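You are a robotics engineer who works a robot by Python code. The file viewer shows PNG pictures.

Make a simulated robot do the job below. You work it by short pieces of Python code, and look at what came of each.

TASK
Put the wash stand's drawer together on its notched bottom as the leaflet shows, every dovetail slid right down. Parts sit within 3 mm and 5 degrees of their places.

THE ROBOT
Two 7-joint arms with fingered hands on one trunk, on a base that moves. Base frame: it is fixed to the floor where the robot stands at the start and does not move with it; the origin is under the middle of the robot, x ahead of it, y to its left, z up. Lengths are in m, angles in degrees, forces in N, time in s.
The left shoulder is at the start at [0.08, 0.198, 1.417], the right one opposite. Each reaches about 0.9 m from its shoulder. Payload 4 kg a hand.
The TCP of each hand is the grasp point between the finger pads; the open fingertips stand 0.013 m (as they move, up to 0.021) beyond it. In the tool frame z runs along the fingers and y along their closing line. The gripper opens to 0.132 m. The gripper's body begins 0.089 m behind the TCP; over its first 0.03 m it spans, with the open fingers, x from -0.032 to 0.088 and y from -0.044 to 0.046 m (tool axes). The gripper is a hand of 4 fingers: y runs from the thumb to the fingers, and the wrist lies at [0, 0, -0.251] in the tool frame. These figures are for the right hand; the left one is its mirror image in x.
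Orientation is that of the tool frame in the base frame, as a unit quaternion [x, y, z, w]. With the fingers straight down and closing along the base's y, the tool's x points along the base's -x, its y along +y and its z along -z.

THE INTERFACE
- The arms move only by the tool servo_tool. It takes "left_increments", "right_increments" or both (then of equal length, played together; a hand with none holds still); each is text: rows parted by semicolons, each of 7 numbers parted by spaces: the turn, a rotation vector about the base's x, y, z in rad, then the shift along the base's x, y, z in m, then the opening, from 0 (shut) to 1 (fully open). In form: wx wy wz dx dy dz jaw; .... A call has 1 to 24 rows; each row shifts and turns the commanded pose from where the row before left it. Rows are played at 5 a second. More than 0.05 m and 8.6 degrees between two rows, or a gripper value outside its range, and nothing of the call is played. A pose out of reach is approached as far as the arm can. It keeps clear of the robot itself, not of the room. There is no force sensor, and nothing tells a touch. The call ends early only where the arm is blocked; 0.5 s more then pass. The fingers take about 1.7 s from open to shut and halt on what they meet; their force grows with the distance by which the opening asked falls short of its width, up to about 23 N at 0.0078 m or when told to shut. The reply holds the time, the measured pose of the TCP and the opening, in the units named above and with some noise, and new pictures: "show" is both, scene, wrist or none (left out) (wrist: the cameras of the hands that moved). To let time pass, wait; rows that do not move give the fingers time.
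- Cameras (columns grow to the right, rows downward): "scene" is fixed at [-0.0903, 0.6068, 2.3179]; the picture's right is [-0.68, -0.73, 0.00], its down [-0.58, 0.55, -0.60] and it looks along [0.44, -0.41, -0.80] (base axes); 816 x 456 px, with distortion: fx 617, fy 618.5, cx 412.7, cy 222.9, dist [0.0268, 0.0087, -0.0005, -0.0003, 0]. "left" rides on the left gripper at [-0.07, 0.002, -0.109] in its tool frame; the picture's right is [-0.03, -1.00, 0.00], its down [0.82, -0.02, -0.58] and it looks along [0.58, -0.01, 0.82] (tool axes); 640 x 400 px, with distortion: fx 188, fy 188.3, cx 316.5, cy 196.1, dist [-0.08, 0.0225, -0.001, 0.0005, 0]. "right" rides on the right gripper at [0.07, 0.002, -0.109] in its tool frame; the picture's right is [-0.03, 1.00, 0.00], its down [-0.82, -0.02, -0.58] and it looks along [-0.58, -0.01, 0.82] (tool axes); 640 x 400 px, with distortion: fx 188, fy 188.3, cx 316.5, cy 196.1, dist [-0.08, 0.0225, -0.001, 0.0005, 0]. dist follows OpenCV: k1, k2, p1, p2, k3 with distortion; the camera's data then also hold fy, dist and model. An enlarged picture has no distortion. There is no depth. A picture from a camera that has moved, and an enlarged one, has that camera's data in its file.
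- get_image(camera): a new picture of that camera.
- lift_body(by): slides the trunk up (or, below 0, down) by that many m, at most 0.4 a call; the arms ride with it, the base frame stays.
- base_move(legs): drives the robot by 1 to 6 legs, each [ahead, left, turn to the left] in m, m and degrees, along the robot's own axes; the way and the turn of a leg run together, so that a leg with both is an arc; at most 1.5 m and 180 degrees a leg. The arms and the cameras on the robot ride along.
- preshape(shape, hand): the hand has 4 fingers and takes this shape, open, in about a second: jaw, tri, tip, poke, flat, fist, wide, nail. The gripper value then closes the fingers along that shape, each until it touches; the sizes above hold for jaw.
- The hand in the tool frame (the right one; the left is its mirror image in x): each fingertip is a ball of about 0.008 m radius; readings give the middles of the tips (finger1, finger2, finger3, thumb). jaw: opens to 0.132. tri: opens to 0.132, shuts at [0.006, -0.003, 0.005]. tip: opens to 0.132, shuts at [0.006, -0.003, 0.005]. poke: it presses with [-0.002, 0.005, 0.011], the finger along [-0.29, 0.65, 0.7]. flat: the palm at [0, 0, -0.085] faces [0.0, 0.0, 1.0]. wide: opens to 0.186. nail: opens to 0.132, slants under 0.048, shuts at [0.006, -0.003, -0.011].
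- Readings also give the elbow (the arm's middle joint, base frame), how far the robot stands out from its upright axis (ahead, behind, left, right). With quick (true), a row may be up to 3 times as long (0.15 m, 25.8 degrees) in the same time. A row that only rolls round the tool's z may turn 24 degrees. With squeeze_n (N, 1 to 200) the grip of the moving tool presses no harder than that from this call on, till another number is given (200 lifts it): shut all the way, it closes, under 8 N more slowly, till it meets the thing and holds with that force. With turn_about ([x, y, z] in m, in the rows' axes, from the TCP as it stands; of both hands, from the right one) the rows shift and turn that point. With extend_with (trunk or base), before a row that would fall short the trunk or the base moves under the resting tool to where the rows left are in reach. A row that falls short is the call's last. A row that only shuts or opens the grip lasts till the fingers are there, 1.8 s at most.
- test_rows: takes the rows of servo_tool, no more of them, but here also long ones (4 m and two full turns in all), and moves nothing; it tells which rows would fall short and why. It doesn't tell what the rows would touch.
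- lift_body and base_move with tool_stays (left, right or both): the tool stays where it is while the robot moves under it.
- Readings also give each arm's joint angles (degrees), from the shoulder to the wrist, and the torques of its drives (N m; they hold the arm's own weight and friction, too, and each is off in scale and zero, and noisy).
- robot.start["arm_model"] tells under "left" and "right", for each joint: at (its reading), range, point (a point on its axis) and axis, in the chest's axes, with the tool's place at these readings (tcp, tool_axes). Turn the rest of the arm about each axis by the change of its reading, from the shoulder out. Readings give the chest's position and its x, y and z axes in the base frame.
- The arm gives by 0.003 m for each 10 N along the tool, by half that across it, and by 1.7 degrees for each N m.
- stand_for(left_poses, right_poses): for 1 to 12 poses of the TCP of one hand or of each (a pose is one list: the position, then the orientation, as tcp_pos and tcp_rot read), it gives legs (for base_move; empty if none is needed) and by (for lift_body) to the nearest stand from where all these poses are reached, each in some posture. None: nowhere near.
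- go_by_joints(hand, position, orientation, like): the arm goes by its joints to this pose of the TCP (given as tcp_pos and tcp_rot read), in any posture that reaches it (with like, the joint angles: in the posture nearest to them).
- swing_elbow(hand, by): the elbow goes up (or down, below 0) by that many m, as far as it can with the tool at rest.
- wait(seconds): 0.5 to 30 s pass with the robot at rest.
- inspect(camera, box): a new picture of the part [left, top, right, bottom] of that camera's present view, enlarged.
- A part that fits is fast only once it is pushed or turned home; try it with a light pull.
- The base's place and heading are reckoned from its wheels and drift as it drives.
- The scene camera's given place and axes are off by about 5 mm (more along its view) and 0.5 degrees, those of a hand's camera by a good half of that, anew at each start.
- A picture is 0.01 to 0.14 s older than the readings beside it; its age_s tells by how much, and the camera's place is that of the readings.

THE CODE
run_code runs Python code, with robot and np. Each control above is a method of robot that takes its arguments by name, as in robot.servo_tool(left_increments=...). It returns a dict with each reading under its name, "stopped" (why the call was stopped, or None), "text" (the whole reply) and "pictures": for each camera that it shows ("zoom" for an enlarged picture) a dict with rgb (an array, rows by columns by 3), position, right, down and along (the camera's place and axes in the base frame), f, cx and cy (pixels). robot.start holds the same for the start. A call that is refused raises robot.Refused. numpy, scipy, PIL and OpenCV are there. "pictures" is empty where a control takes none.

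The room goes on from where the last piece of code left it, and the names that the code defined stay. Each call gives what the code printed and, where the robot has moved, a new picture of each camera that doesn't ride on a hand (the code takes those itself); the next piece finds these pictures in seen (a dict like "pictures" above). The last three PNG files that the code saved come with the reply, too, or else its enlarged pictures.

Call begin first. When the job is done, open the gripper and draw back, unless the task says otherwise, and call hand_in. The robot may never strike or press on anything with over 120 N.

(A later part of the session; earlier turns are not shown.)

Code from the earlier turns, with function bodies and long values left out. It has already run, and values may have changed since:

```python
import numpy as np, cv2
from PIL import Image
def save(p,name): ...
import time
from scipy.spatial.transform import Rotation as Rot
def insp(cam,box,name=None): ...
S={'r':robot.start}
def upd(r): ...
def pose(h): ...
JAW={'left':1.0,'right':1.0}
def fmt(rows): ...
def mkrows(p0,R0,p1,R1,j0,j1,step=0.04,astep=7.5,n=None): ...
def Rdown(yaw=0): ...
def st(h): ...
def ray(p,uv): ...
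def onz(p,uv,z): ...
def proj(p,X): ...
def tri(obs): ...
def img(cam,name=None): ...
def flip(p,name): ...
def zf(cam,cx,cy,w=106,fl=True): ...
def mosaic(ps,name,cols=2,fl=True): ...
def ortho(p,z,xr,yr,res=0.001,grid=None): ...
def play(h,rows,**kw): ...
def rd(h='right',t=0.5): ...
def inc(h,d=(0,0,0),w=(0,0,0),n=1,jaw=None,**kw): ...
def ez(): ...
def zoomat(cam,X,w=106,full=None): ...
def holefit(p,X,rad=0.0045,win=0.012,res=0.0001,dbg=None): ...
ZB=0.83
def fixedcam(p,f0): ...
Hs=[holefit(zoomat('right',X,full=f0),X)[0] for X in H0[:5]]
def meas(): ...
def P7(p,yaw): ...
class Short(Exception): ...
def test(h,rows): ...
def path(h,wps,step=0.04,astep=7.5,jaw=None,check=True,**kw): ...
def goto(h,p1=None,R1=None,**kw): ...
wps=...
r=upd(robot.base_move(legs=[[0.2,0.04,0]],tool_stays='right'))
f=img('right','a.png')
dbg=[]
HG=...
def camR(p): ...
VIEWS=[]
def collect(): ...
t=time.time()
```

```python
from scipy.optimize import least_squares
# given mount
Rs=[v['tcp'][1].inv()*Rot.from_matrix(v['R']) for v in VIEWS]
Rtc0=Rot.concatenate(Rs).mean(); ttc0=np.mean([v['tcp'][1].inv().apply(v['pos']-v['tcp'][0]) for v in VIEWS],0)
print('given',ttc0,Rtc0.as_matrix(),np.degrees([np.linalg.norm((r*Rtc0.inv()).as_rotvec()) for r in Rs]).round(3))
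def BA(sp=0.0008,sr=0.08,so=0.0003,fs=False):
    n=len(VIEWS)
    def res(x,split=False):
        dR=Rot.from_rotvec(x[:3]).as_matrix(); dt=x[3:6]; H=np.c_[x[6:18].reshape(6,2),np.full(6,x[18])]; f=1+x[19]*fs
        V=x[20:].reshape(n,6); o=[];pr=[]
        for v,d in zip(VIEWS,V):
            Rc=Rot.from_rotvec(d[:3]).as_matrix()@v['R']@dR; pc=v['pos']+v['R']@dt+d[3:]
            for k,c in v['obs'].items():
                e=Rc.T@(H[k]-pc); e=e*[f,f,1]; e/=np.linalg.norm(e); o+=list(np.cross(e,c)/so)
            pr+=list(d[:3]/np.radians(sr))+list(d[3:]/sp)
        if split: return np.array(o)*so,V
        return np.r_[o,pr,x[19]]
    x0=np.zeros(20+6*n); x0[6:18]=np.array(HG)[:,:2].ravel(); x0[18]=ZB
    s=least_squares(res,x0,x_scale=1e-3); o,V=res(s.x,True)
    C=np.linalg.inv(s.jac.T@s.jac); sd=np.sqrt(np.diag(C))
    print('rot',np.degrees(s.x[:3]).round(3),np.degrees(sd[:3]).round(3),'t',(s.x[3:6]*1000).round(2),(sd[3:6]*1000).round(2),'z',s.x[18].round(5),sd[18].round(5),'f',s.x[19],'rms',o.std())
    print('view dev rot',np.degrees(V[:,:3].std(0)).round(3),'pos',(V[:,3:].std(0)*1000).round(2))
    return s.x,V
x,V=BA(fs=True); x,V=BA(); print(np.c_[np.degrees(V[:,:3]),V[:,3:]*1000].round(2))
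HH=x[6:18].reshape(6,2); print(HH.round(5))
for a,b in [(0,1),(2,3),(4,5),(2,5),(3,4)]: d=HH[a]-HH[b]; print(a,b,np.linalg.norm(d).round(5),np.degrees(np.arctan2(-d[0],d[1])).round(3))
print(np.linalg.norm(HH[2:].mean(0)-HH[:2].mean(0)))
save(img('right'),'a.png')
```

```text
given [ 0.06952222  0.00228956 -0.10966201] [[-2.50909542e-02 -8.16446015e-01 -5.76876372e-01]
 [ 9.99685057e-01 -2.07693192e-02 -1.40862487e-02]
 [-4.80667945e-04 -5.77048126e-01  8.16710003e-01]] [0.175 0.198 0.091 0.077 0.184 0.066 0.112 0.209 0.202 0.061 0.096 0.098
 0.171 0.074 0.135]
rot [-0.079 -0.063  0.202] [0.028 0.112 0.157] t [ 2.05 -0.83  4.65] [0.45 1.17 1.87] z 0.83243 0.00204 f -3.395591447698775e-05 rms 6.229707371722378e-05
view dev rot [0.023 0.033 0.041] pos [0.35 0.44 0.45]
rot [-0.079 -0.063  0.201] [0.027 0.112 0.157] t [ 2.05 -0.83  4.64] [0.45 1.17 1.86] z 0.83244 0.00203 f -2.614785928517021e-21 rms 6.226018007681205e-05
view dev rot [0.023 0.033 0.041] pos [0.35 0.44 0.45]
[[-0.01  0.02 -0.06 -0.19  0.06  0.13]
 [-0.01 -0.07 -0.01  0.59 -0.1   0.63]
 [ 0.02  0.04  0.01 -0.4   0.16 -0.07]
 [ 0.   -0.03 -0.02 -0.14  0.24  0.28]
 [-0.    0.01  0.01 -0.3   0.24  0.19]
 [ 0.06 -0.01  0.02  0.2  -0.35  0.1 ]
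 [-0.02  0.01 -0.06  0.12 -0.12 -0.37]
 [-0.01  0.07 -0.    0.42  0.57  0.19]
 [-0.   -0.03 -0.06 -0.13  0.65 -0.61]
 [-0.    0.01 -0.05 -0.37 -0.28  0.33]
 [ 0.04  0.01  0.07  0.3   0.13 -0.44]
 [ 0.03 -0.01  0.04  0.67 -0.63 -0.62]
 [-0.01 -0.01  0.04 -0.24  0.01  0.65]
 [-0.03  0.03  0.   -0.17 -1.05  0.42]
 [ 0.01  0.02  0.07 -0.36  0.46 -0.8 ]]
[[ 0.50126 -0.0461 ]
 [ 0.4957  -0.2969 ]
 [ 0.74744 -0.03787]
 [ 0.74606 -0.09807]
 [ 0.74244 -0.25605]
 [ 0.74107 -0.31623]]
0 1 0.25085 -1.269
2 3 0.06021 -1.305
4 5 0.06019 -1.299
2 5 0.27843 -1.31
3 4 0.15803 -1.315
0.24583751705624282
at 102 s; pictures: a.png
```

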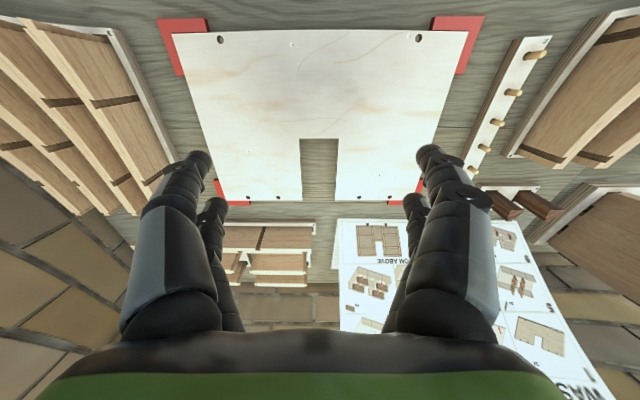

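```python
for pos,yaw,tx,ty in [((0.64,-0.20,0.97),0,30,0),((0.64,-0.14,0.97),0,-30,0),((0.62,-0.18,0.97),0,0,-30),((0.62,-0.18,0.97),90,0,-30),((0.64,-0.20,0.97),90,30,0),((0.64,-0.14,0.97),90,-25,0),((0.68,-0.18,0.98),0,0,25),((0.62,-0.18,0.98),0,0,0)]:
    try: goto('right',pos,Rot.from_euler('xy',[tx,ty],degrees=True)*Rdown(yaw))
    except Short as e: print('short',pos,yaw,e); continue
    print(pos,yaw,collect(),S['r']['right_joint angles'])
x,V=BA(sp=0.0006,sr=0.06); HH=x[6:18].reshape(6,2)
for a,b in [(0,1),(2,3),(4,5),(2,5),(3,4)]: d=HH[a]-HH[b]; print(a,b,np.linalg.norm(d).round(5),np.degrees(np.arctan2(-d[0],d[1])).round(3))
print(np.linalg.norm(HH[2:].mean(0)-HH[:2].mean(0)))
save(img('right'),'a.png')
```

```text
(0.64, -0.2, 0.97) 0 [2, 3, 4] [25.3, -15.5, 53.8, 63.0, 149.9, 147.2, 13.5]
(0.64, -0.14, 0.97) 0 [3, 4, 5] [-22.0, -18.8, 56.9, 63.4, 93.3, 143.9, 46.7]
(0.62, -0.18, 0.97) 0 [2, 3, 4, 5] [6.3, -41.3, 36.7, 113.4, 155.2, 94.7, 55.3]
(0.62, -0.18, 0.97) 90 [2, 3, 4] [6.9, -44.7, 41.8, 110.2, 156.1, 92.5, -34.8]
STOPPED stopped in row 1 (right hand): the arm was blocked (arm near the robot's body); the commanded pose is now the measured one ["stopped in row 1 (right hand): the arm was blocked (arm near the robot's body); the commanded pose is now the measured one"]
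short (0.64, -0.2, 0.97) 90 stopped in row 1 (right hand): the arm was blocked (arm near the robot's body); the commanded pose is now the measured one["stopped in row 1 (right hand): the arm was blocked (arm near the robot's body); the commanded pose is now the measured one"]
(0.64, -0.14, 0.97) 90 [1, 2, 3, 4, 5] [-19.1, -22.7, 63.1, 64.0, 97.6, 144.1, -45.9]
(0.68, -0.18, 0.98) 0 [0, 1, 3, 4] [2.5, 9.3, 59.0, 23.4, 110.0, 158.3, 17.6]
(0.62, -0.18, 0.98) 0 [3, 4, 5] [3.8, -32.7, 68.1, 71.9, 128.2, 136.8, 34.5]
rot [-0.081  0.042  0.069] [0.021 0.047 0.07 ] t [ 1.77 -0.92  4.71] [0.22 0.33 0.77] z 0.83228 0.00058 f 1.4244304798823533e-20 rms 6.73989987674394e-05
view dev rot [0.029 0.029 0.039] pos [0.41 0.43 0.41]
0 1 0.25094 -1.102
2 3 0.06025 -1.134
4 5 0.06021 -1.134
2 5 0.27855 -1.141
3 4 0.15809 -1.147
0.24593239812916803
at 121 s; pictures: scene, a.png
```

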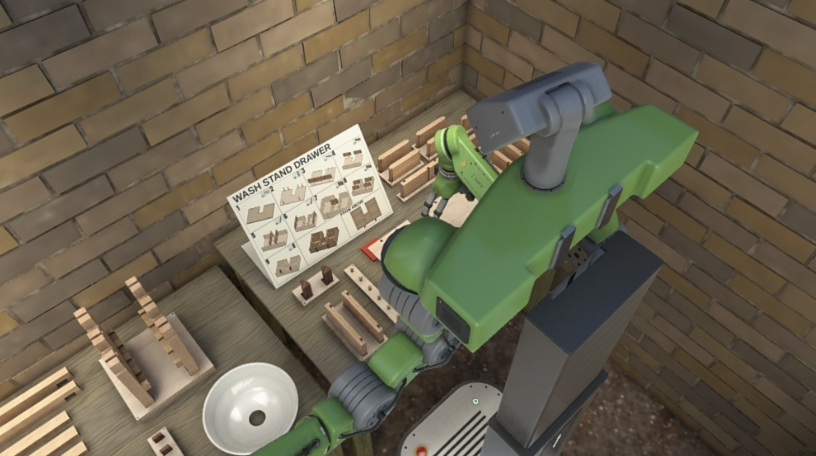

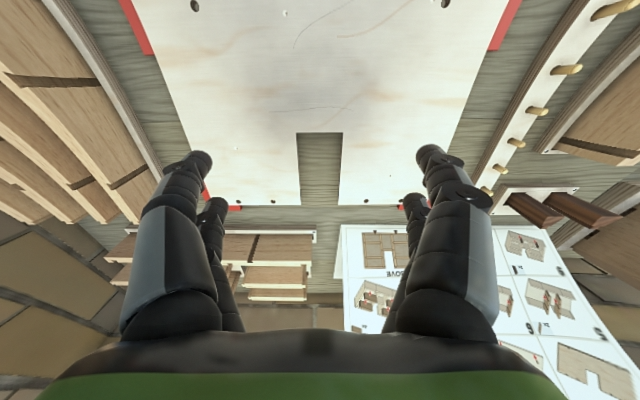

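```python
HP=np.array([(0,0.125,0),(0,-0.125,0),(0.245,0.13875,0),(0.245,0.07875,0),(0.245,-0.07875,0),(0.245,-0.13875,0)])
def BA2(sp=0.0006,sr=0.06,so=0.0001):
    n=len(VIEWS)
    def res(x,split=False):
        dR=Rot.from_rotvec(x[:3]).as_matrix(); dt=x[3:6]; H=Rot.from_euler('z',x[9]).apply(HP)+x[6:9]
        V=x[10:].reshape(n,6); o=[];pr=[]
        for v,d in zip(VIEWS,V):
            Rc=Rot.from_rotvec(d[:3]).as_matrix()@v['R']@dR; pc=v['pos']+v['R']@dt+d[3:]
            for k,c in v['obs'].items():
                e=Rc.T@(H[k]-pc); e/=np.linalg.norm(e); o+=list(np.cross(e,c)/so)
            pr+=list(d[:3]/np.radians(sr))+list(d[3:]/sp)
        if split: return np.array(o)*so,V
        return np.r_[o,pr]
    x0=np.zeros(10+6*n); x0[6:10]=[0.498,-0.171,0.832,-0.02]
    s=least_squares(res,x0,x_scale=1e-3); o,V=res(s.x,True)
    print('rot',np.degrees(s.x[:3]).round(3),'t',(s.x[3:6]*1000).round(2),'panel',s.x[6:9].round(5),np.degrees(s.x[9]),'rms',o.std())
    print('view dev rot',np.degrees(V[:,:3].std(0)).round(3),'pos',(V[:,3:].std(0)*1000).round(2))
    return s.x
x=BA2()
CAL={'right':(Rot.from_rotvec(x[:3]).as_matrix(),x[3:6].copy()),'left':(np.eye(3),np.zeros(3))}
PB={'t':x[6:9].copy(),'yaw':x[9]}   # panel frame in the base frame
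def RBP(): return Rot.from_euler('z',PB['yaw'])
def toB(X): return RBP().apply(X)+PB['t']
def toP(X): return RBP().inv().apply(np.array(X)-PB['t'])
Rtc=Rtc0.as_matrix()@CAL['right'][0]; ttc=np.array([0.07,0.0024,-0.109])+Rtc0.apply(CAL['right'][1]); print(Rtc,ttc)
def setpose(p,R,t):
    p['position']=np.array(t); p['right'],p['down'],p['along']=R[:,0].copy(),R[:,1].copy(),R[:,2].copy(); return p
class Shot:
    def __init__(s,cam='right',settle=0.5):
        if settle: rd(t=settle)
        s.cam=cam; f=dict(img(cam)); R=camR(f); dR,dt=CAL[cam]
        s.R=RBP().inv().as_matrix()@R@dR; s.t=toP(f['position']+R@dt); s.R0,s.t0=s.R.copy(),s.t.copy()
        s.full=setpose(f,s.R,s.t); s.z=[]
    def set(s,R,t):
        s.R,s.t=R,t
        for p in [s.full]+s.z: setpose(p,R,t)
    def zoom(s,X,w=106):
        if (s.R.T@(np.array(X)-s.t))[2]<0.02: return None
        p=zoomat(s.cam,X,w,full=s.full)
        if p is None: return None
        p=setpose(dict(p),s.R,s.t); s.z.append(p); return p
    def tool(s):
        R=s.R@Rtc.T; return s.t-R@ttc,Rot.from_matrix(R)
def gp(X,yaw=None,R=None,**kw): # go to a pose in the panel frame
    return goto('right',toB(X),(RBP()*(Rdown(yaw) if R is None else R)) if (yaw is not None or R is not None) else None,**kw)
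def gpath(wps,**kw):
    return path('right',[(toB(w[0]),(RBP()*(Rdown(w[1]) if np.isscalar(w[1]) else w[1])) if len(w)>1 else None) for w in wps],**kw)
def outp(im,name): Image.fromarray(im).save(name)
gp((0.12,0.26,0.12),0); st('right')
s1=Shot(); save(s1.full,'a.png')
ps=[s1.zoom((x,0.26,0.02)) for x in (0.03,0.10,0.18,0.23)]
mosaic([p for p in ps if p],'b.png')
```

```text
rot [-0.07   0.027  0.052] t [ 1.83 -0.98  5.54] panel [ 0.49899 -0.17211  0.83246] -1.1167615732449097 rms 6.355670019620326e-05
view dev rot [0.039 0.035 0.046] pos [0.46 0.47 0.44]
[[-0.02555113 -0.8157191  -0.57788363]
 [ 0.99967255 -0.02165294 -0.01363604]
 [-0.0013897  -0.57804282  0.81600525]] [ 0.06755469  0.00416977 -0.10390932]
right t=122.9 [0.6202 0.0828 0.948 ] rv [-0.23 -0.23 -1.15] w 0.1318 q [-35.7, -8.3, 47.4, 66.3, 130.7, 133.2, 77.5]
at 123 s; pictures: scene, a.png, b.png
```

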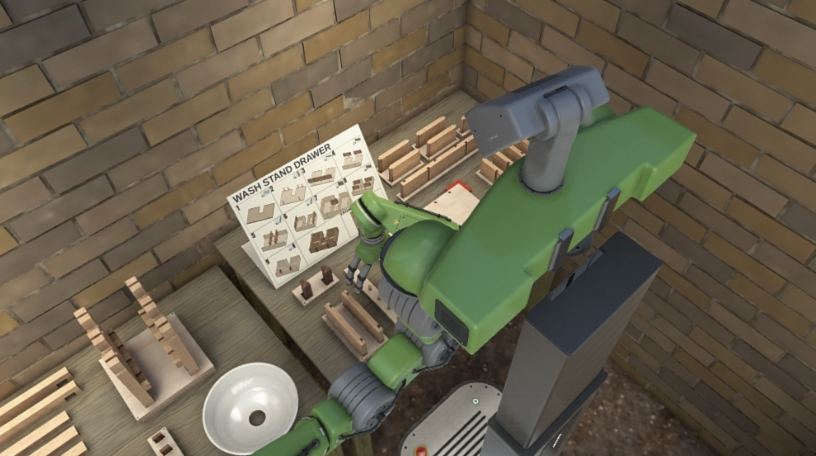

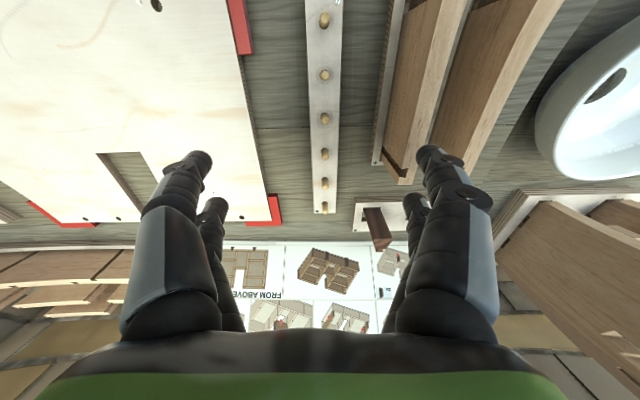

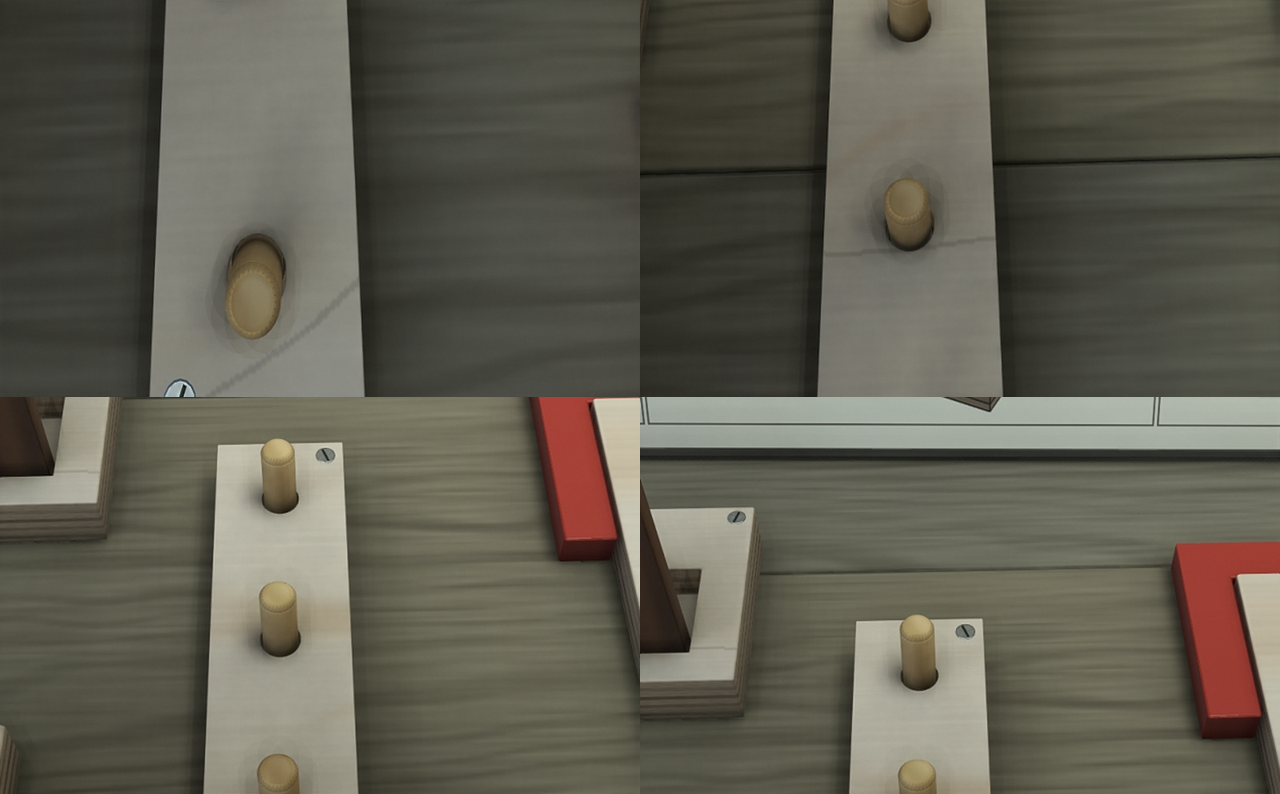

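```python
from scipy.ndimage import map_coordinates, gaussian_filter1d
def cover(s,X,margin=30,auto=True):
    best=None
    for p in s.z:
        u,v=proj(p,X)[0]; H,W=p['rgb'].shape[:2]; m=min(u,v,W-u,H-v)
        if m>margin and (best is None or m>best[0]): best=(m,p)
    if best: return best[1]
    if not auto: return None
    if (s.R.T@(np.array(X)-s.t))[2]<0.02: return None
    u,v=proj(s.full,X)[0]
    if not(8<u<632 and 8<v<392): return None
    p=s.zoom(X)
    if p is None: return None
    u,v=proj(p,X)[0]; H,W=p['rgb'].shape[:2]
    return p if min(u,v,W-u,H-v)>12 else None
def lim(p):
    if '_l' not in p: p['_l']=np.log(p['rgb'].astype(np.float32)+12)
    return p['_l']
def profile(p,A,B,half):
    a,b=proj(p,[A,B]); L=np.linalg.norm(b-a); t=(b-a)/L; nrm=np.array([-t[1],t[0]])
    k=max(3,int(L)); ss=np.linspace(0,1,k); off=np.arange(-half,half+0.01,0.5)
    P=a+ss[:,None,None]*(b-a)+off[None,:,None]*nrm
    I=cv2.remap(lim(p),P[...,0].astype(np.float32),P[...,1].astype(np.float32),cv2.INTER_LINEAR,borderMode=cv2.BORDER_REPLICATE)
    return I.mean(0),off,(a+b)/2,nrm
def findedge(s,A,B,search=0.0015,seg=0.006,pol=0,toward=None,minG=0.012,sig=None,auto=True,mode='mag'):
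    """pol=+1: brighter on the side 'toward' (a 3D direction), -1 darker. returns list of (cam ray,strength,pic,uv)"""
    A=np.array(A,float);B=np.array(B,float); n=max(1,int(round(np.linalg.norm(B-A)/seg))); out=[]
    for i in range(n):
        a=A+(B-A)*i/n; b=A+(B-A)*(i+1)/n; m=(a+b)/2
        p=cover(s,m,auto=auto)
        if p is None: continue
        dep=(s.R.T@(m-s.t))[2]; half=max(3,search*p['f']/dep)
        I,off,c,nrm=profile(p,a,b,half+4)
        G=gaussian_filter1d(I,2.0,axis=0,order=1)*2
        sg=1
        if toward is not None: sg=np.sign((proj(p,m+np.array(toward)*1e-4)[0]-proj(p,m)[0])@nrm)
        if mode=='chroma': g=(G[:,0]-G[:,2])*pol*sg if pol else np.abs(G[:,0]-G[:,2])
        else: g=G.mean(1)*pol*sg if pol else np.sqrt((G**2).mean(1))
        gw=g*np.exp(-0.5*(off/(sig or half*1.0))**2); gw[np.abs(off)>half]=0
        j=int(np.argmax(gw))
        while 0<j<len(g)-1 and g[j+1]>g[j]: j+=1
        while 0<j<len(g)-1 and g[j-1]>g[j]: j-=1
        if j<=0 or j>=len(g)-1 or g[j]<minG or abs(off[j])>half: continue
        d=0.5*(g[j-1]-g[j+1])/(g[j-1]-2*g[j]+g[j+1]-1e-12)
        uv=c+nrm*(off[j]+0.5*d)
        cr=np.array([(uv[0]-p['cx'])/p['f'],(uv[1]-p['cy'])/p['f'],1]); out.append((cr/np.linalg.norm(cr),g[j],p,uv))
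    return out
def lineres(R,t,A,B,rays):
    n=np.cross(A-t,B-t); n/=np.linalg.norm(n); return (rays@R.T)@n*np.linalg.norm((A+B)/2-t)
def draw(p,segs=(),pts=(),col=(255,0,0),up=1):
    im=cv2.resize(p['rgb'],None,fx=up,fy=up,interpolation=cv2.INTER_CUBIC) if up!=1 else p['rgb'].copy()
    R=camR(p)
    for A,B in segs:
        P=np.linspace(A,B,12)
        P=P[((P-p['position'])@R[:,2])>0.02]
        if len(P)<2: continue
        uv=(proj(p,P)+0.5)*up-0.5
        if np.abs(uv).max()>2e4: continue
        cv2.polylines(im,[np.round(uv*16).astype(np.int32)],False,col,1,cv2.LINE_AA,4)
    for uv in pts: cv2.circle(im,tuple(int(round(x*16)) for x in (np.array(uv)+0.5)*up-0.5),20,(0,255,0),-1,cv2.LINE_AA,4)
    return im
def pnp(s,ks=range(6),sp=0.001,sr=0.08,verbose=True):
    obs={}
    for k in ks:
        p=cover(s,HP[k],margin=70)
        if p is None: continue
        h=holefit(p,HP[k],win=0.010)
        if h is None or h[2]>0.0001 or abs(h[1]-0.00435)>0.00025: continue
        c=s.R.T@(h[0]-s.t); obs[k]=c/np.linalg.norm(c)
    def res(x):
        R=Rot.from_rotvec(x[:3]).as_matrix()@s.R0; t=s.t0+x[3:]; o=[]
        for k,c in obs.items():
            e=R.T@(HP[k]-t); o+=list(np.cross(e/np.linalg.norm(e),c)/0.00015)
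        return np.r_[o,x[:3]/np.radians(sr),x[3:]/sp]
    x=least_squares(res,np.zeros(6),x_scale=1e-3).x
    s.set(Rot.from_rotvec(x[:3]).as_matrix()@s.R0,s.t0+x[3:])
    if verbose: print('pnp',list(obs),np.degrees(x[:3]).round(2),(x[3:]*1000).round(2))
    return obs
pnp(s1)
gp((0.12,0.17,0.07),90); s2=Shot(); save(s2.full,'a.png'); pnp(s2)
ps=[s2.zoom((x,0.264,0.01)) for x in (0.03,0.11,0.19)]+[s2.zoom((0.12,0.34,0.03))]
mosaic([p for p in ps if p],'b.png')
```

```text
pnp [2, 4, 5] [-0.04  0.02 -0.01] [-0.93  0.5   0.17]
pnp [0, 2, 3] [ 0.05  0.05 -0.01] [ 0.5  -0.86  1.13]
at 127 s; pictures: scene, a.png, b.png
```

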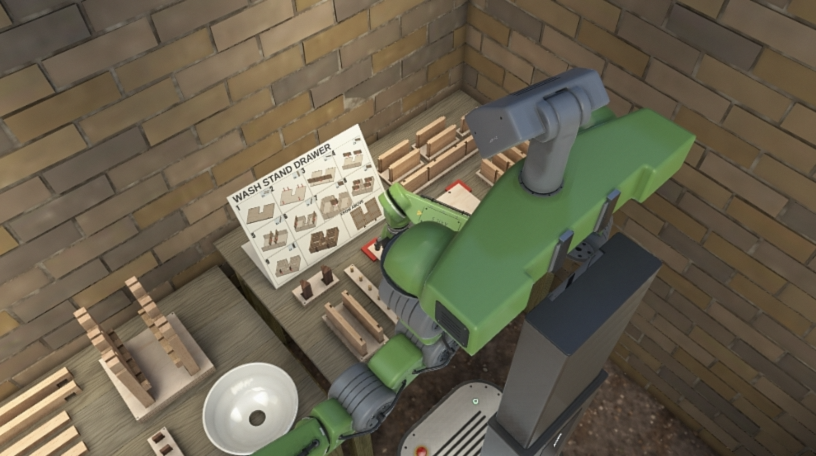

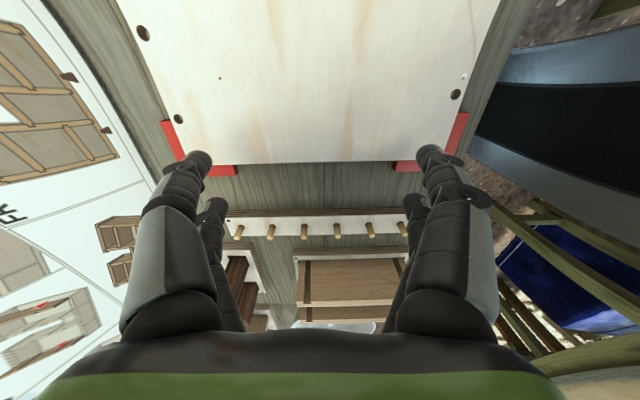

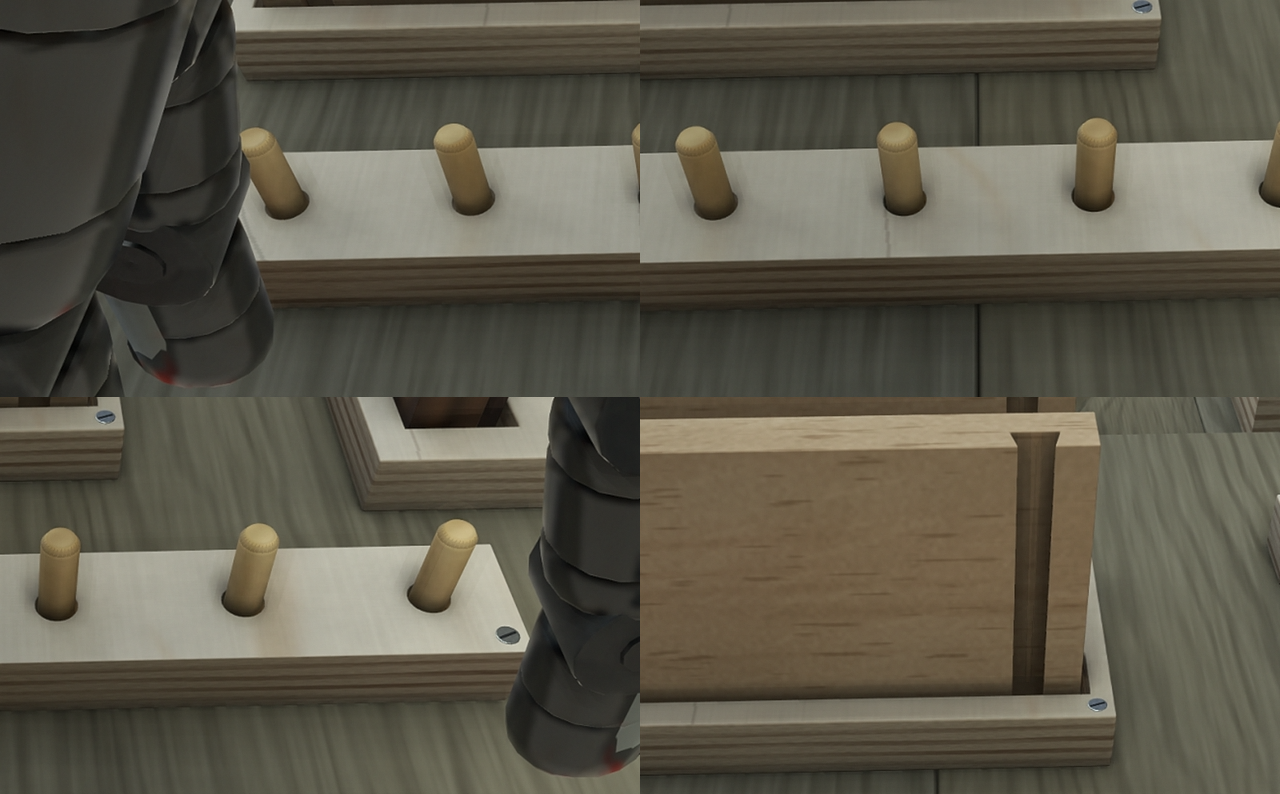

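```python
def F(p,u,v):
    H,W=p['rgb'].shape[:2]; return (p,(W-1-u%640,H-1-v%397))
a=s1.z
for nm,o in [('d1 top',[F(a[0],252,303),F(ps[0],256,138)]),('d1 hole',[F(a[0],256,266),F(ps[0],287,203)]),('d6 top',[F(a[2],278,450),F(ps[2],457,530)]),('d6 hole',[F(a[2],280,499),F(ps[2],429,597)]),('d5 top',[F(a[2],278,595),F(ps[2],258,534)]),('screw',[F(a[2],325,455),F(ps[2],508,635)])]:
    X,e=tri(o); print(nm,(X*1000).round(1),e*1000)
# strip lower edge -> table height
p,uv=F(ps[2],250,654); A=onz(p,uv,0.002); print(A)
def ony(p,uv,y):
    d=ray(p,uv)[0]; o=p['position']; return o+d*(y-o[1])/d[1]
def onx(p,uv,x):
    d=ray(p,uv)[0]; o=p['position']; return o+d*(x-o[0])/d[0]
print(ony(*F(ps[2],250,698),A[1]))
def cylsil(t,c,ax,r):
    v=t-c; v=v-(v@ax)*ax; D=np.linalg.norm(v); v/=D; w=np.cross(ax,v); k=r/D
    return [(r*(k*v+sg*np.sqrt(1-k*k)*w),sg*w) for sg in (1,-1)]
save(s2.full,'a.png')
```

```text
d1 top [ 18.1 270.1  23.1] [0.2 0.2]
d1 hole [ 18.5 269.8   4.9] [0.6 0.6]
d6 top [216.8 269.5  23.5] [0. 0.]
d6 hole [217.5 269.7   4.4] [0.1 0.1]
d5 top [176.9 269.6  23.5] [0.1 0.1]
screw [231.1 258.3   4.6] [0. 0.]
[0.17747281 0.25689405 0.002     ]
[ 0.18028994  0.25689405 -0.01257122]
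at 127 s; pictures: a.png
```

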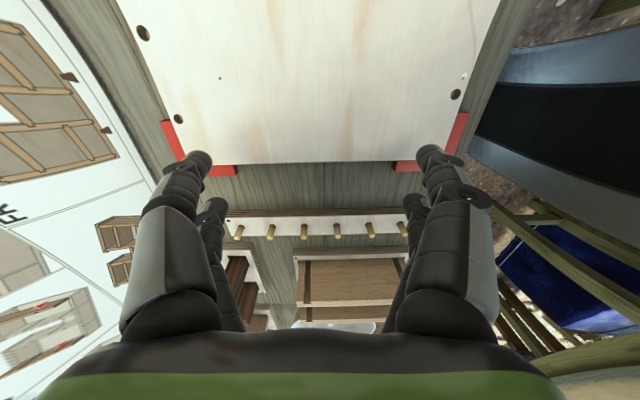

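```python
gp((0.12,0.10,0.09),0)
def jaw(v,h='right',**kw):
    r=play(h,[[0]*6+[v]],**kw); return r
ims=[]
for sh in ['tri','tip','nail']:
    r=upd(robot.preshape(shape=sh,hand='right')); JAW['right']=1.0
    for v in (0.2,0.1,0.06,0.0):
        r=jaw(v); print(sh,v,r['right_width'],r['right_fingertips'])
        if v in(0.2,0.06): ims.append(img('right')['rgb'])
mosaic(ims,'a.png',fl=False)
```

```text
tri 0.2 0.0262 [[0.0181, 0.0188, 0.0046], [-0.0176, 0.0194, 0.0042], [-0.018, -0.0193, 0.0054], [0.0181, -0.0198, 0.0043]]
tri 0.1 0.0138 [[0.0174, 0.014, 0.0052], [-0.0179, 0.0146, 0.0048], [-0.0177, -0.0137, 0.0047], [0.018, -0.0143, 0.005]]
tri 0.06 0.0085 [[0.018, 0.0104, 0.0036], [-0.0182, 0.0115, 0.0059], [-0.0177, -0.0109, 0.0058], [0.0176, -0.0115, 0.0047]]
tri 0.0 0.0 [[0.0179, 0.0053, 0.0049], [-0.0178, 0.0054, 0.0053], [-0.0173, -0.0051, 0.0047], [0.0178, -0.0062, 0.0035]]
tip 0.2 0.0276 [[0.0178, 0.0211, 0.0049], [-0.0182, 0.0209, 0.0048], [-0.0183, -0.0209, 0.0054], [0.0178, -0.0213, 0.005]]
tip 0.1 0.0115 [[0.0179, 0.0137, 0.0049], [-0.018, 0.0147, 0.0055], [-0.0181, -0.0143, 0.0047], [0.0186, -0.015, 0.0054]]
tip 0.06 0.0072 [[0.018, 0.0117, 0.0043], [-0.0175, 0.0121, 0.005], [-0.0185, -0.0123, 0.0055], [0.0173, -0.0118, 0.0056]]
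tip 0.0 0.0 [[0.0182, 0.005, 0.0043], [-0.0184, 0.005, 0.0053], [-0.0176, -0.0051, 0.0052], [0.0181, -0.0036, 0.0044]]
nail 0.2 0.0243 [[0.0176, 0.0201, -0.0121], [-0.0176, 0.0185, -0.0117], [-0.018, -0.0188, -0.0124], [0.0185, -0.0204, -0.0109]]
nail 0.1 0.012 [[0.0174, 0.0136, -0.0107], [-0.0183, 0.0143, -0.0107], [-0.0178, -0.0134, -0.011], [0.0176, -0.0156, -0.0113]]
nail 0.06 0.0062 [[0.0182, 0.0094, -0.0111], [-0.0183, 0.0115, -0.0111], [-0.0181, -0.0115, -0.0112], [0.0178, -0.0111, -0.0104]]
nail 0.0 0.0 [[0.0177, 0.0072, -0.0114], [-0.0175, 0.0057, -0.0117], [-0.0187, -0.0049, -0.0121], [0.0184, -0.004, -0.0113]]
at 149 s; pictures: scene, a.png
```

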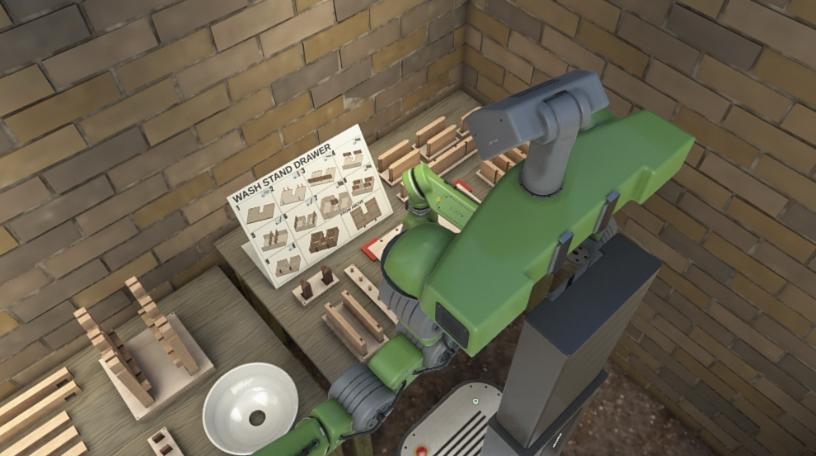

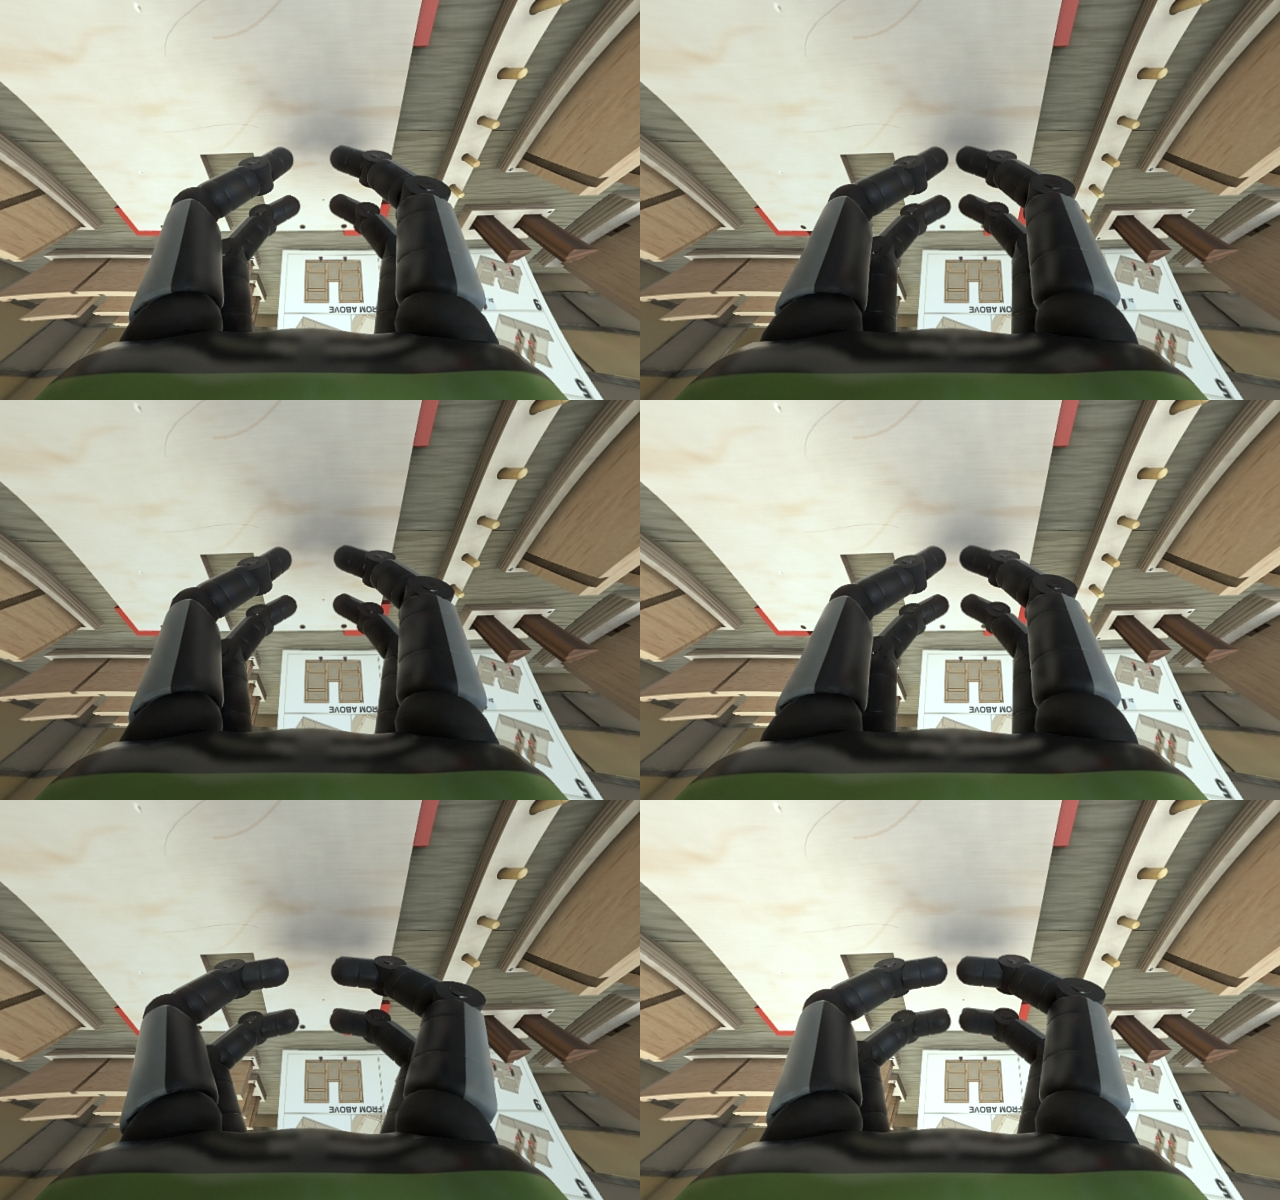

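```python
def toolpic(p):
    q=dict(p); q.pop('_l',None); return setpose(q,Rtc,ttc)
def planeview(ps,O,U,V,ur,vr,res,grid=None):
    us=np.arange(ur[0],ur[1],res); vs=np.arange(vr[0],vr[1],res); UU,VV=np.meshgrid(us,vs)
    X=np.array(O)+UU.reshape(-1,1)*np.array(U)+VV.reshape(-1,1)*np.array(V)
    out=np.zeros(UU.shape+(3,),np.uint8); bestm=np.zeros(UU.shape)
    for p in ps:
        uv=proj(p,X).astype(np.float32); u=uv[:,0].reshape(UU.shape); v=uv[:,1].reshape(UU.shape); H,W=p['rgb'].shape[:2]
        m=np.minimum(np.minimum(u,W-1-u),np.minimum(v,H-1-v))*(1e-3 if 'dist' in p else 1)
        m[(((X-p['position'])@p['along'])<0.01).reshape(UU.shape)]=-1
        im=cv2.remap(p['rgb'],u,v,cv2.INTER_CUBIC); k=m>bestm; out[k]=im[k]; bestm[k]=m[k]
    if grid:
        for a in np.arange(np.ceil(ur[0]/grid)*grid,ur[1],grid):
            j=int(round((a-ur[0])/res)); cv2.putText(out,'%d'%round(a*1000),(j-10,10),0,0.35,(0,255,255),1)
            for b in np.arange(np.ceil(vr[0]/grid)*grid,vr[1],grid):
                i=int(round((b-vr[0])/res)); cv2.drawMarker(out,(j,i),(0,255,255),cv2.MARKER_CROSS,5,1)
        for b in np.arange(np.ceil(vr[0]/grid)*grid,vr[1],grid):
            i=int(round((b-vr[0])/res)); cv2.putText(out,'%d'%round(b*1000),(0,i+4),0,0.35,(0,255,255),1)
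    return out
r=upd(robot.preshape(shape='jaw',hand='right')); JAW['right']=1.0
ims=[]
for v in (0.25,0.115,0.06):
    r=jaw(v); r=upd(robot.wait(seconds=0.5)); print(v,r['right_width'],r['right_fingertips'])
    p=toolpic(insp('right',[170,110,470,300]))
    ims.append(planeview([p],(0.018,0,0),(0,1,0),(0,0,1),(-0.08,0.08),(-0.06,0.025),0.0002,0.01))
mosaic(ims,'a.png',cols=1)
```

```text
0.25 0.032 [[0.018, 0.024, 0.0053], [-0.0175, 0.0243, 0.0043], [-0.0178, -0.025, 0.0051], [0.0183, -0.025, 0.0051]]
0.115 0.015 [[0.0186, 0.0157, 0.0059], [-0.0174, 0.0142, 0.0048], [-0.0185, -0.0143, 0.005], [0.0183, -0.0165, 0.0055]]
0.06 0.0081 [[0.0181, 0.0119, 0.0051], [-0.0181, 0.0127, 0.0045], [-0.0177, -0.0118, 0.0047], [0.018, -0.0118, 0.004]]
at 156 s; pictures: scene, a.png
```

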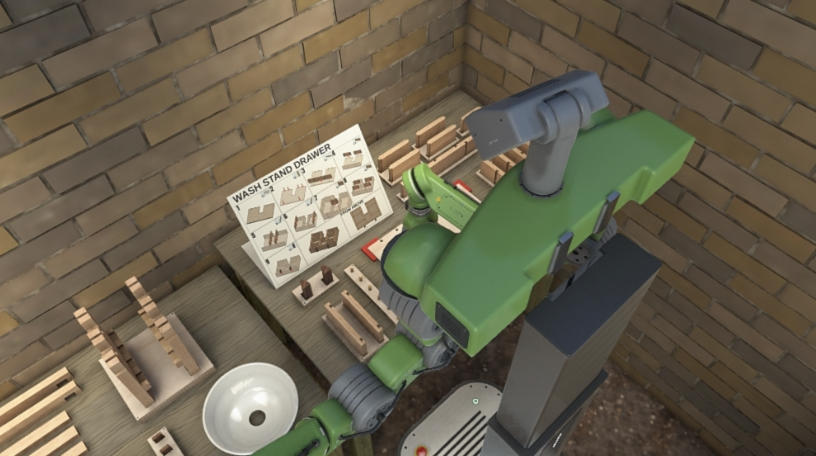

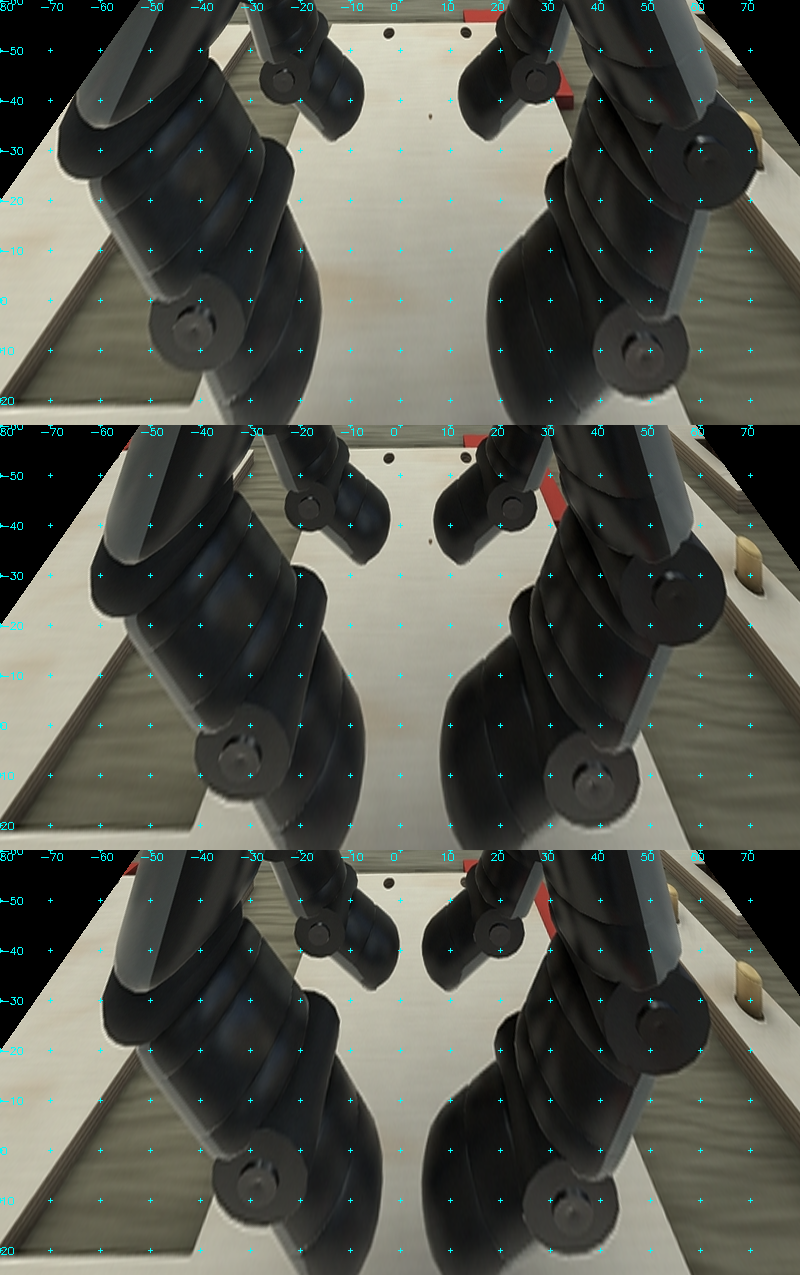

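```python
from matplotlib.path import Path as MPath
```

```text
Traceback (most recent call last):
  File "code28", line 2, in <module>
    from matplotlib.path import Path as MPath
ModuleNotFoundError: No module named 'matplotlib'
at 156 s; pictures: none, as the robot has not moved
```

```python
def inpoly(poly,q):
    x,y=q; a=poly; b=np.roll(poly,-1,0)
    k=((a[:,1]>y)!=(b[:,1]>y)); 
    xi=a[k,0]+(y-a[k,1])*(b[k,0]-a[k,0])/(b[k,1]-a[k,1])
    return (xi>x).sum()%2==1
class Prism:
    def __init__(s,poly,h,t=(0,0,0),R=None,name=''):
        s.poly=np.array(poly,float); s.h=h; s.t=np.array(t,float); s.R=np.eye(3) if R is None else R; s.name=name
        a=s.poly;b=np.roll(a,-1,0)
        if (a[:,0]*b[:,1]-a[:,1]*b[:,0]).sum()<0: s.poly=s.poly[::-1].copy()
    def w(s,X): return np.array(X)@s.R.T+s.t
    def blocks(s,C,X):
        c=(C-s.t)@s.R; x=(X-s.t)@s.R; d=x-c
        if abs(d[2])<1e-9: return False
        t0,t1=sorted([(0-c[2])/d[2],(s.h-c[2])/d[2]]); t0=max(t0,0); t1=min(t1,1)
        if t0>=t1: return False
        p=(c+d*t0)[:2]; q=(c+d*t1)[:2]
        if (np.maximum(p,q)<s.poly.min(0)).any() or (np.minimum(p,q)>s.poly.max(0)).any(): return False
        if inpoly(s.poly,p): return True
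        a=s.poly;b=np.roll(a,-1,0); e=b-a; f=q-p
        den=f[0]*e[:,1]-f[1]*e[:,0]; den[np.abs(den)<1e-15]=1e-15
        u=((a[:,0]-p[0])*e[:,1]-(a[:,1]-p[1])*e[:,0])/den; v=((a[:,0]-p[0])*f[1]-(a[:,1]-p[1])*f[0])/den
        return bool(((u>=0)&(u<=1)&(v>=0)&(v<=1)).any())
    def segs(s,bottom=True):
        a=s.poly;b=np.roll(a,-1,0); o=[]
        for p,q in zip(a,b):
            o.append((s.w([*p,s.h]),s.w([*q,s.h])))
            if bottom: o+=[(s.w([*p,0]),s.w([*q,0])),(s.w([*p,0]),s.w([*p,s.h]))]
        return o
def fingercaps(tips):
    C=[]
    for x,y,z in tips:
        d=abs(y)-0.0156
        if y<0: J=[(x,y,z),(x,-0.0255-d*0.95,-0.0138),(x,-0.0418-d*0.55,-0.045),(x,-0.028,-0.085)]
        else: J=[(x,y,z),(x,0.0323+d*0.9,-0.0094),(x,0.0454+d*0.55,-0.040),(x,0.028,-0.085)]
        J=np.array(J)
        for i,(r0,r1) in enumerate([(0.0095,0.013),(0.013,0.015),(0.015,0.016)]):
            for u in np.linspace(0,1,6): C.append([*(J[i]+(J[i+1]-J[i])*u),r0+(r1-r0)*u])
    return np.array(C)
def handblocks(s,X):
    if s.cam!='right': return False
    if not hasattr(s,'caps'): s.caps=fingercaps(s.tips); s.caps[:,:3]=(s.caps[:,:3]-ttc)@Rtc
    c=s.R.T@(X-s.t); L=np.linalg.norm(c); d=c/L
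    if c[2]<0.02 or c[1]/c[2]>0.66: return True
    u=np.clip(s.caps[:,:3]@d,0,L); return bool((np.linalg.norm(s.caps[:,:3]-u[:,None]*d,axis=1)<s.caps[:,3]).any())
_oldinit=Shot.__init__
def _init(s,cam='right',settle=0.5):
    _oldinit(s,cam,settle); s.tips=np.array(S['r'][cam+'_fingertips']); s.cmd=CMD.get(cam)
Shot.__init__=_init
CMD={}
def visible(s,X,occ,eps=0.0006):
    X=np.array(X); d=s.t-X; Y=X+d/np.linalg.norm(d)*eps
    return not handblocks(s,X) and not any(o.blocks(s.t,Y) for o in occ)
def assoc(s,edges,occ,search,seg=0.008,auto=True):
    """edges: list of dict(A,B,pol,tw,...) -> list of (edge index, ray, strength, pic, uv)"""
    out=[]
    for i,e in enumerate(edges):
        A,B=e['A'],e['B']; L=np.linalg.norm(B-A); n=max(1,int(round(L/e.get('seg',seg))))
        for k in range(n):
            a=A+(B-A)*k/n; b=A+(B-A)*(k+1)/n
            if np.linalg.norm((a+b)/2-s.t)>e.get('maxd',0.45): continue
            if e.get('only') is not None and not e['only']((a+b)/2): continue
            nn=np.cross(b-a,(a+b)/2-s.t); nn/=np.linalg.norm(nn)
            oo=[o for o in occ if o.name!=e.get('own')]
            if not(visible(s,a,occ) and visible(s,b,occ) and all(visible(s,(a+b)/2+nn*g*0.0012,oo,0.003) for g in(1,-1))): continue
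            for f in findedge(s,a,b,search=min(search,e.get('smax',1)),seg=1,pol=e.get('pol',0),toward=e.get('tw'),auto=auto,mode=e.get('mode','mag'),minG=e.get('minG',0.012)): out.append((i,)+f+((k+0.5)/n,))
    return out
def edgeres(R,t,edges,obs):
    if not obs: return np.zeros(0)
    idx=np.array([o[0] for o in obs]); rays=np.array([o[1] for o in obs])@R.T; u=np.array([o[5] for o in obs])[:,None]
    A=np.array([e['A'] for e in edges])[idx]-t; B=np.array([e['B'] for e in edges])[idx]-t
    n=np.cross(A,B); n/=np.linalg.norm(n,axis=1,keepdims=True)
    return (rays*n).sum(1)*np.linalg.norm(A+(B-A)*u,axis=1)
def E(A,B,**k): return dict(A=np.array(A,float),B=np.array(B,float),**k)
def fitmodel(shots,model,x0,sig0,occf=lambda x:[],searches=(0.003,0.0012,0.0006),camfree=False,se=0.0001,seg=0.008,verbose=True):
    x0=np.array(x0,float); x=x0.copy(); sig0=np.array(sig0,float); n=len(x); y=np.zeros(6*len(shots) if camfree else 0)
    base=[(s.R.copy(),s.t.copy()) for s in shots]
    def cp(k,y):
        if not camfree or k==0 and camfree=='but0': return base[k]
        d=y[6*k:6*k+6]; return Rot.from_rotvec(d[:3]).as_matrix()@base[k][0],base[k][1]+d[3:]
    for sr in searches:
        OB=[assoc(s,model(x,s),occf(x),sr,seg) for s in shots]
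        def er(z): return [edgeres(*cp(k,z[n:]),model(z[:n],s),o) for k,(s,o) in enumerate(zip(shots,OB))]
        def res(z):
            r=np.concatenate(er(z))/se; c=max(1.5,sr/se/6); r=np.sign(r)*c*np.sqrt(np.log1p((r/c)**2))
            return np.r_[r,(z[:n]-x0)/sig0,(z[n:].reshape(-1,6)/np.r_[[np.radians(0.06)]*3,[0.0007]*3]).ravel()]
        sol=least_squares(res,np.r_[x,y],x_scale=1e-3,diff_step=None); x,y=sol.x[:n],sol.x[n:]
        if camfree:
            for k,s in enumerate(shots): s.set(*cp(k,y))
    r=np.concatenate(er(sol.x)); sd=np.sqrt(np.diag(np.linalg.inv(sol.jac.T@sol.jac)))[:n]
    if verbose: print('n',len(r),'inl',int((np.abs(r)<0.0002).sum()),'med',round(np.median(np.abs(r))*1000,3),'x',(x*1000).round(2),'sd',(sd*1000).round(2))
    fitmodel.OB=OB; fitmodel.res=er(sol.x)
    return x,sd
def showfit(s,edges,obs,name,maxn=6,cols=2,pics=None):
    ps=pics or sorted(s.z,key=lambda p:-sum(o[3] is p for o in obs))[:maxn]
    mosaic([draw(p,[(e['A'],e['B']) for e in edges],[o[4] for o in obs if o[3] is p]) for p in ps],name,cols=cols)
def panelpoly(x):
    x0,x1,yl,yr,nl,nr,nx=x
    return np.array([(x0,yr),(x1,yr),(x1,nr),(nx,nr),(nx,nl),(x1,nl),(x1,yl),(x0,yl)])
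def polyedges(pr,z,pol=0,trim=0.002,**k):
    a=pr.poly;b=np.roll(a,-1,0); o=[]
    for p,q in zip(a,b):
        L=np.linalg.norm(q-p); d=(q-p)/L; tr=min(trim,L*0.2)
        o.append(E(pr.w([*(p+d*tr),z]),pr.w([*(q-d*tr),z]),pol=pol,tw=pr.R@np.array([-d[1],d[0],0]),own=pr.name,**k))
    return o
jaw(0.2); gp((0.10,0.0,0.15),0); s3=Shot(); pnp(s3)
def pm(x,s): return polyedges(Prism(panelpoly(x),0.01,(0,0,-0.01),name='panel'),0.01,pol=1)
t=time.time()
xp,sd=fitmodel([s3],pm,[-0.0075,0.2525,0.1875,-0.1875,0.03,-0.03,0.125],[0.01]*7,searches=(0.006,0.002,0.0008),seg=0.012); print(time.time()-t,len(s3.z))
showfit(s3,pm(xp,s3),fitmodel.OB[0],'a.png')
```

```text
pnp [0, 1, 5] [ 0.01  0.13 -0.02] [-0.85  0.16 -0.17]
n 73 inl 73 med 0.01 x [  -7.53  252.37  185.68 -186.     31.44  -31.62  129.84] sd [ 0.02 10.    0.03  0.03  0.07  0.04  0.05]
7.923392057418823 17
at 159 s; pictures: scene, a.png
```

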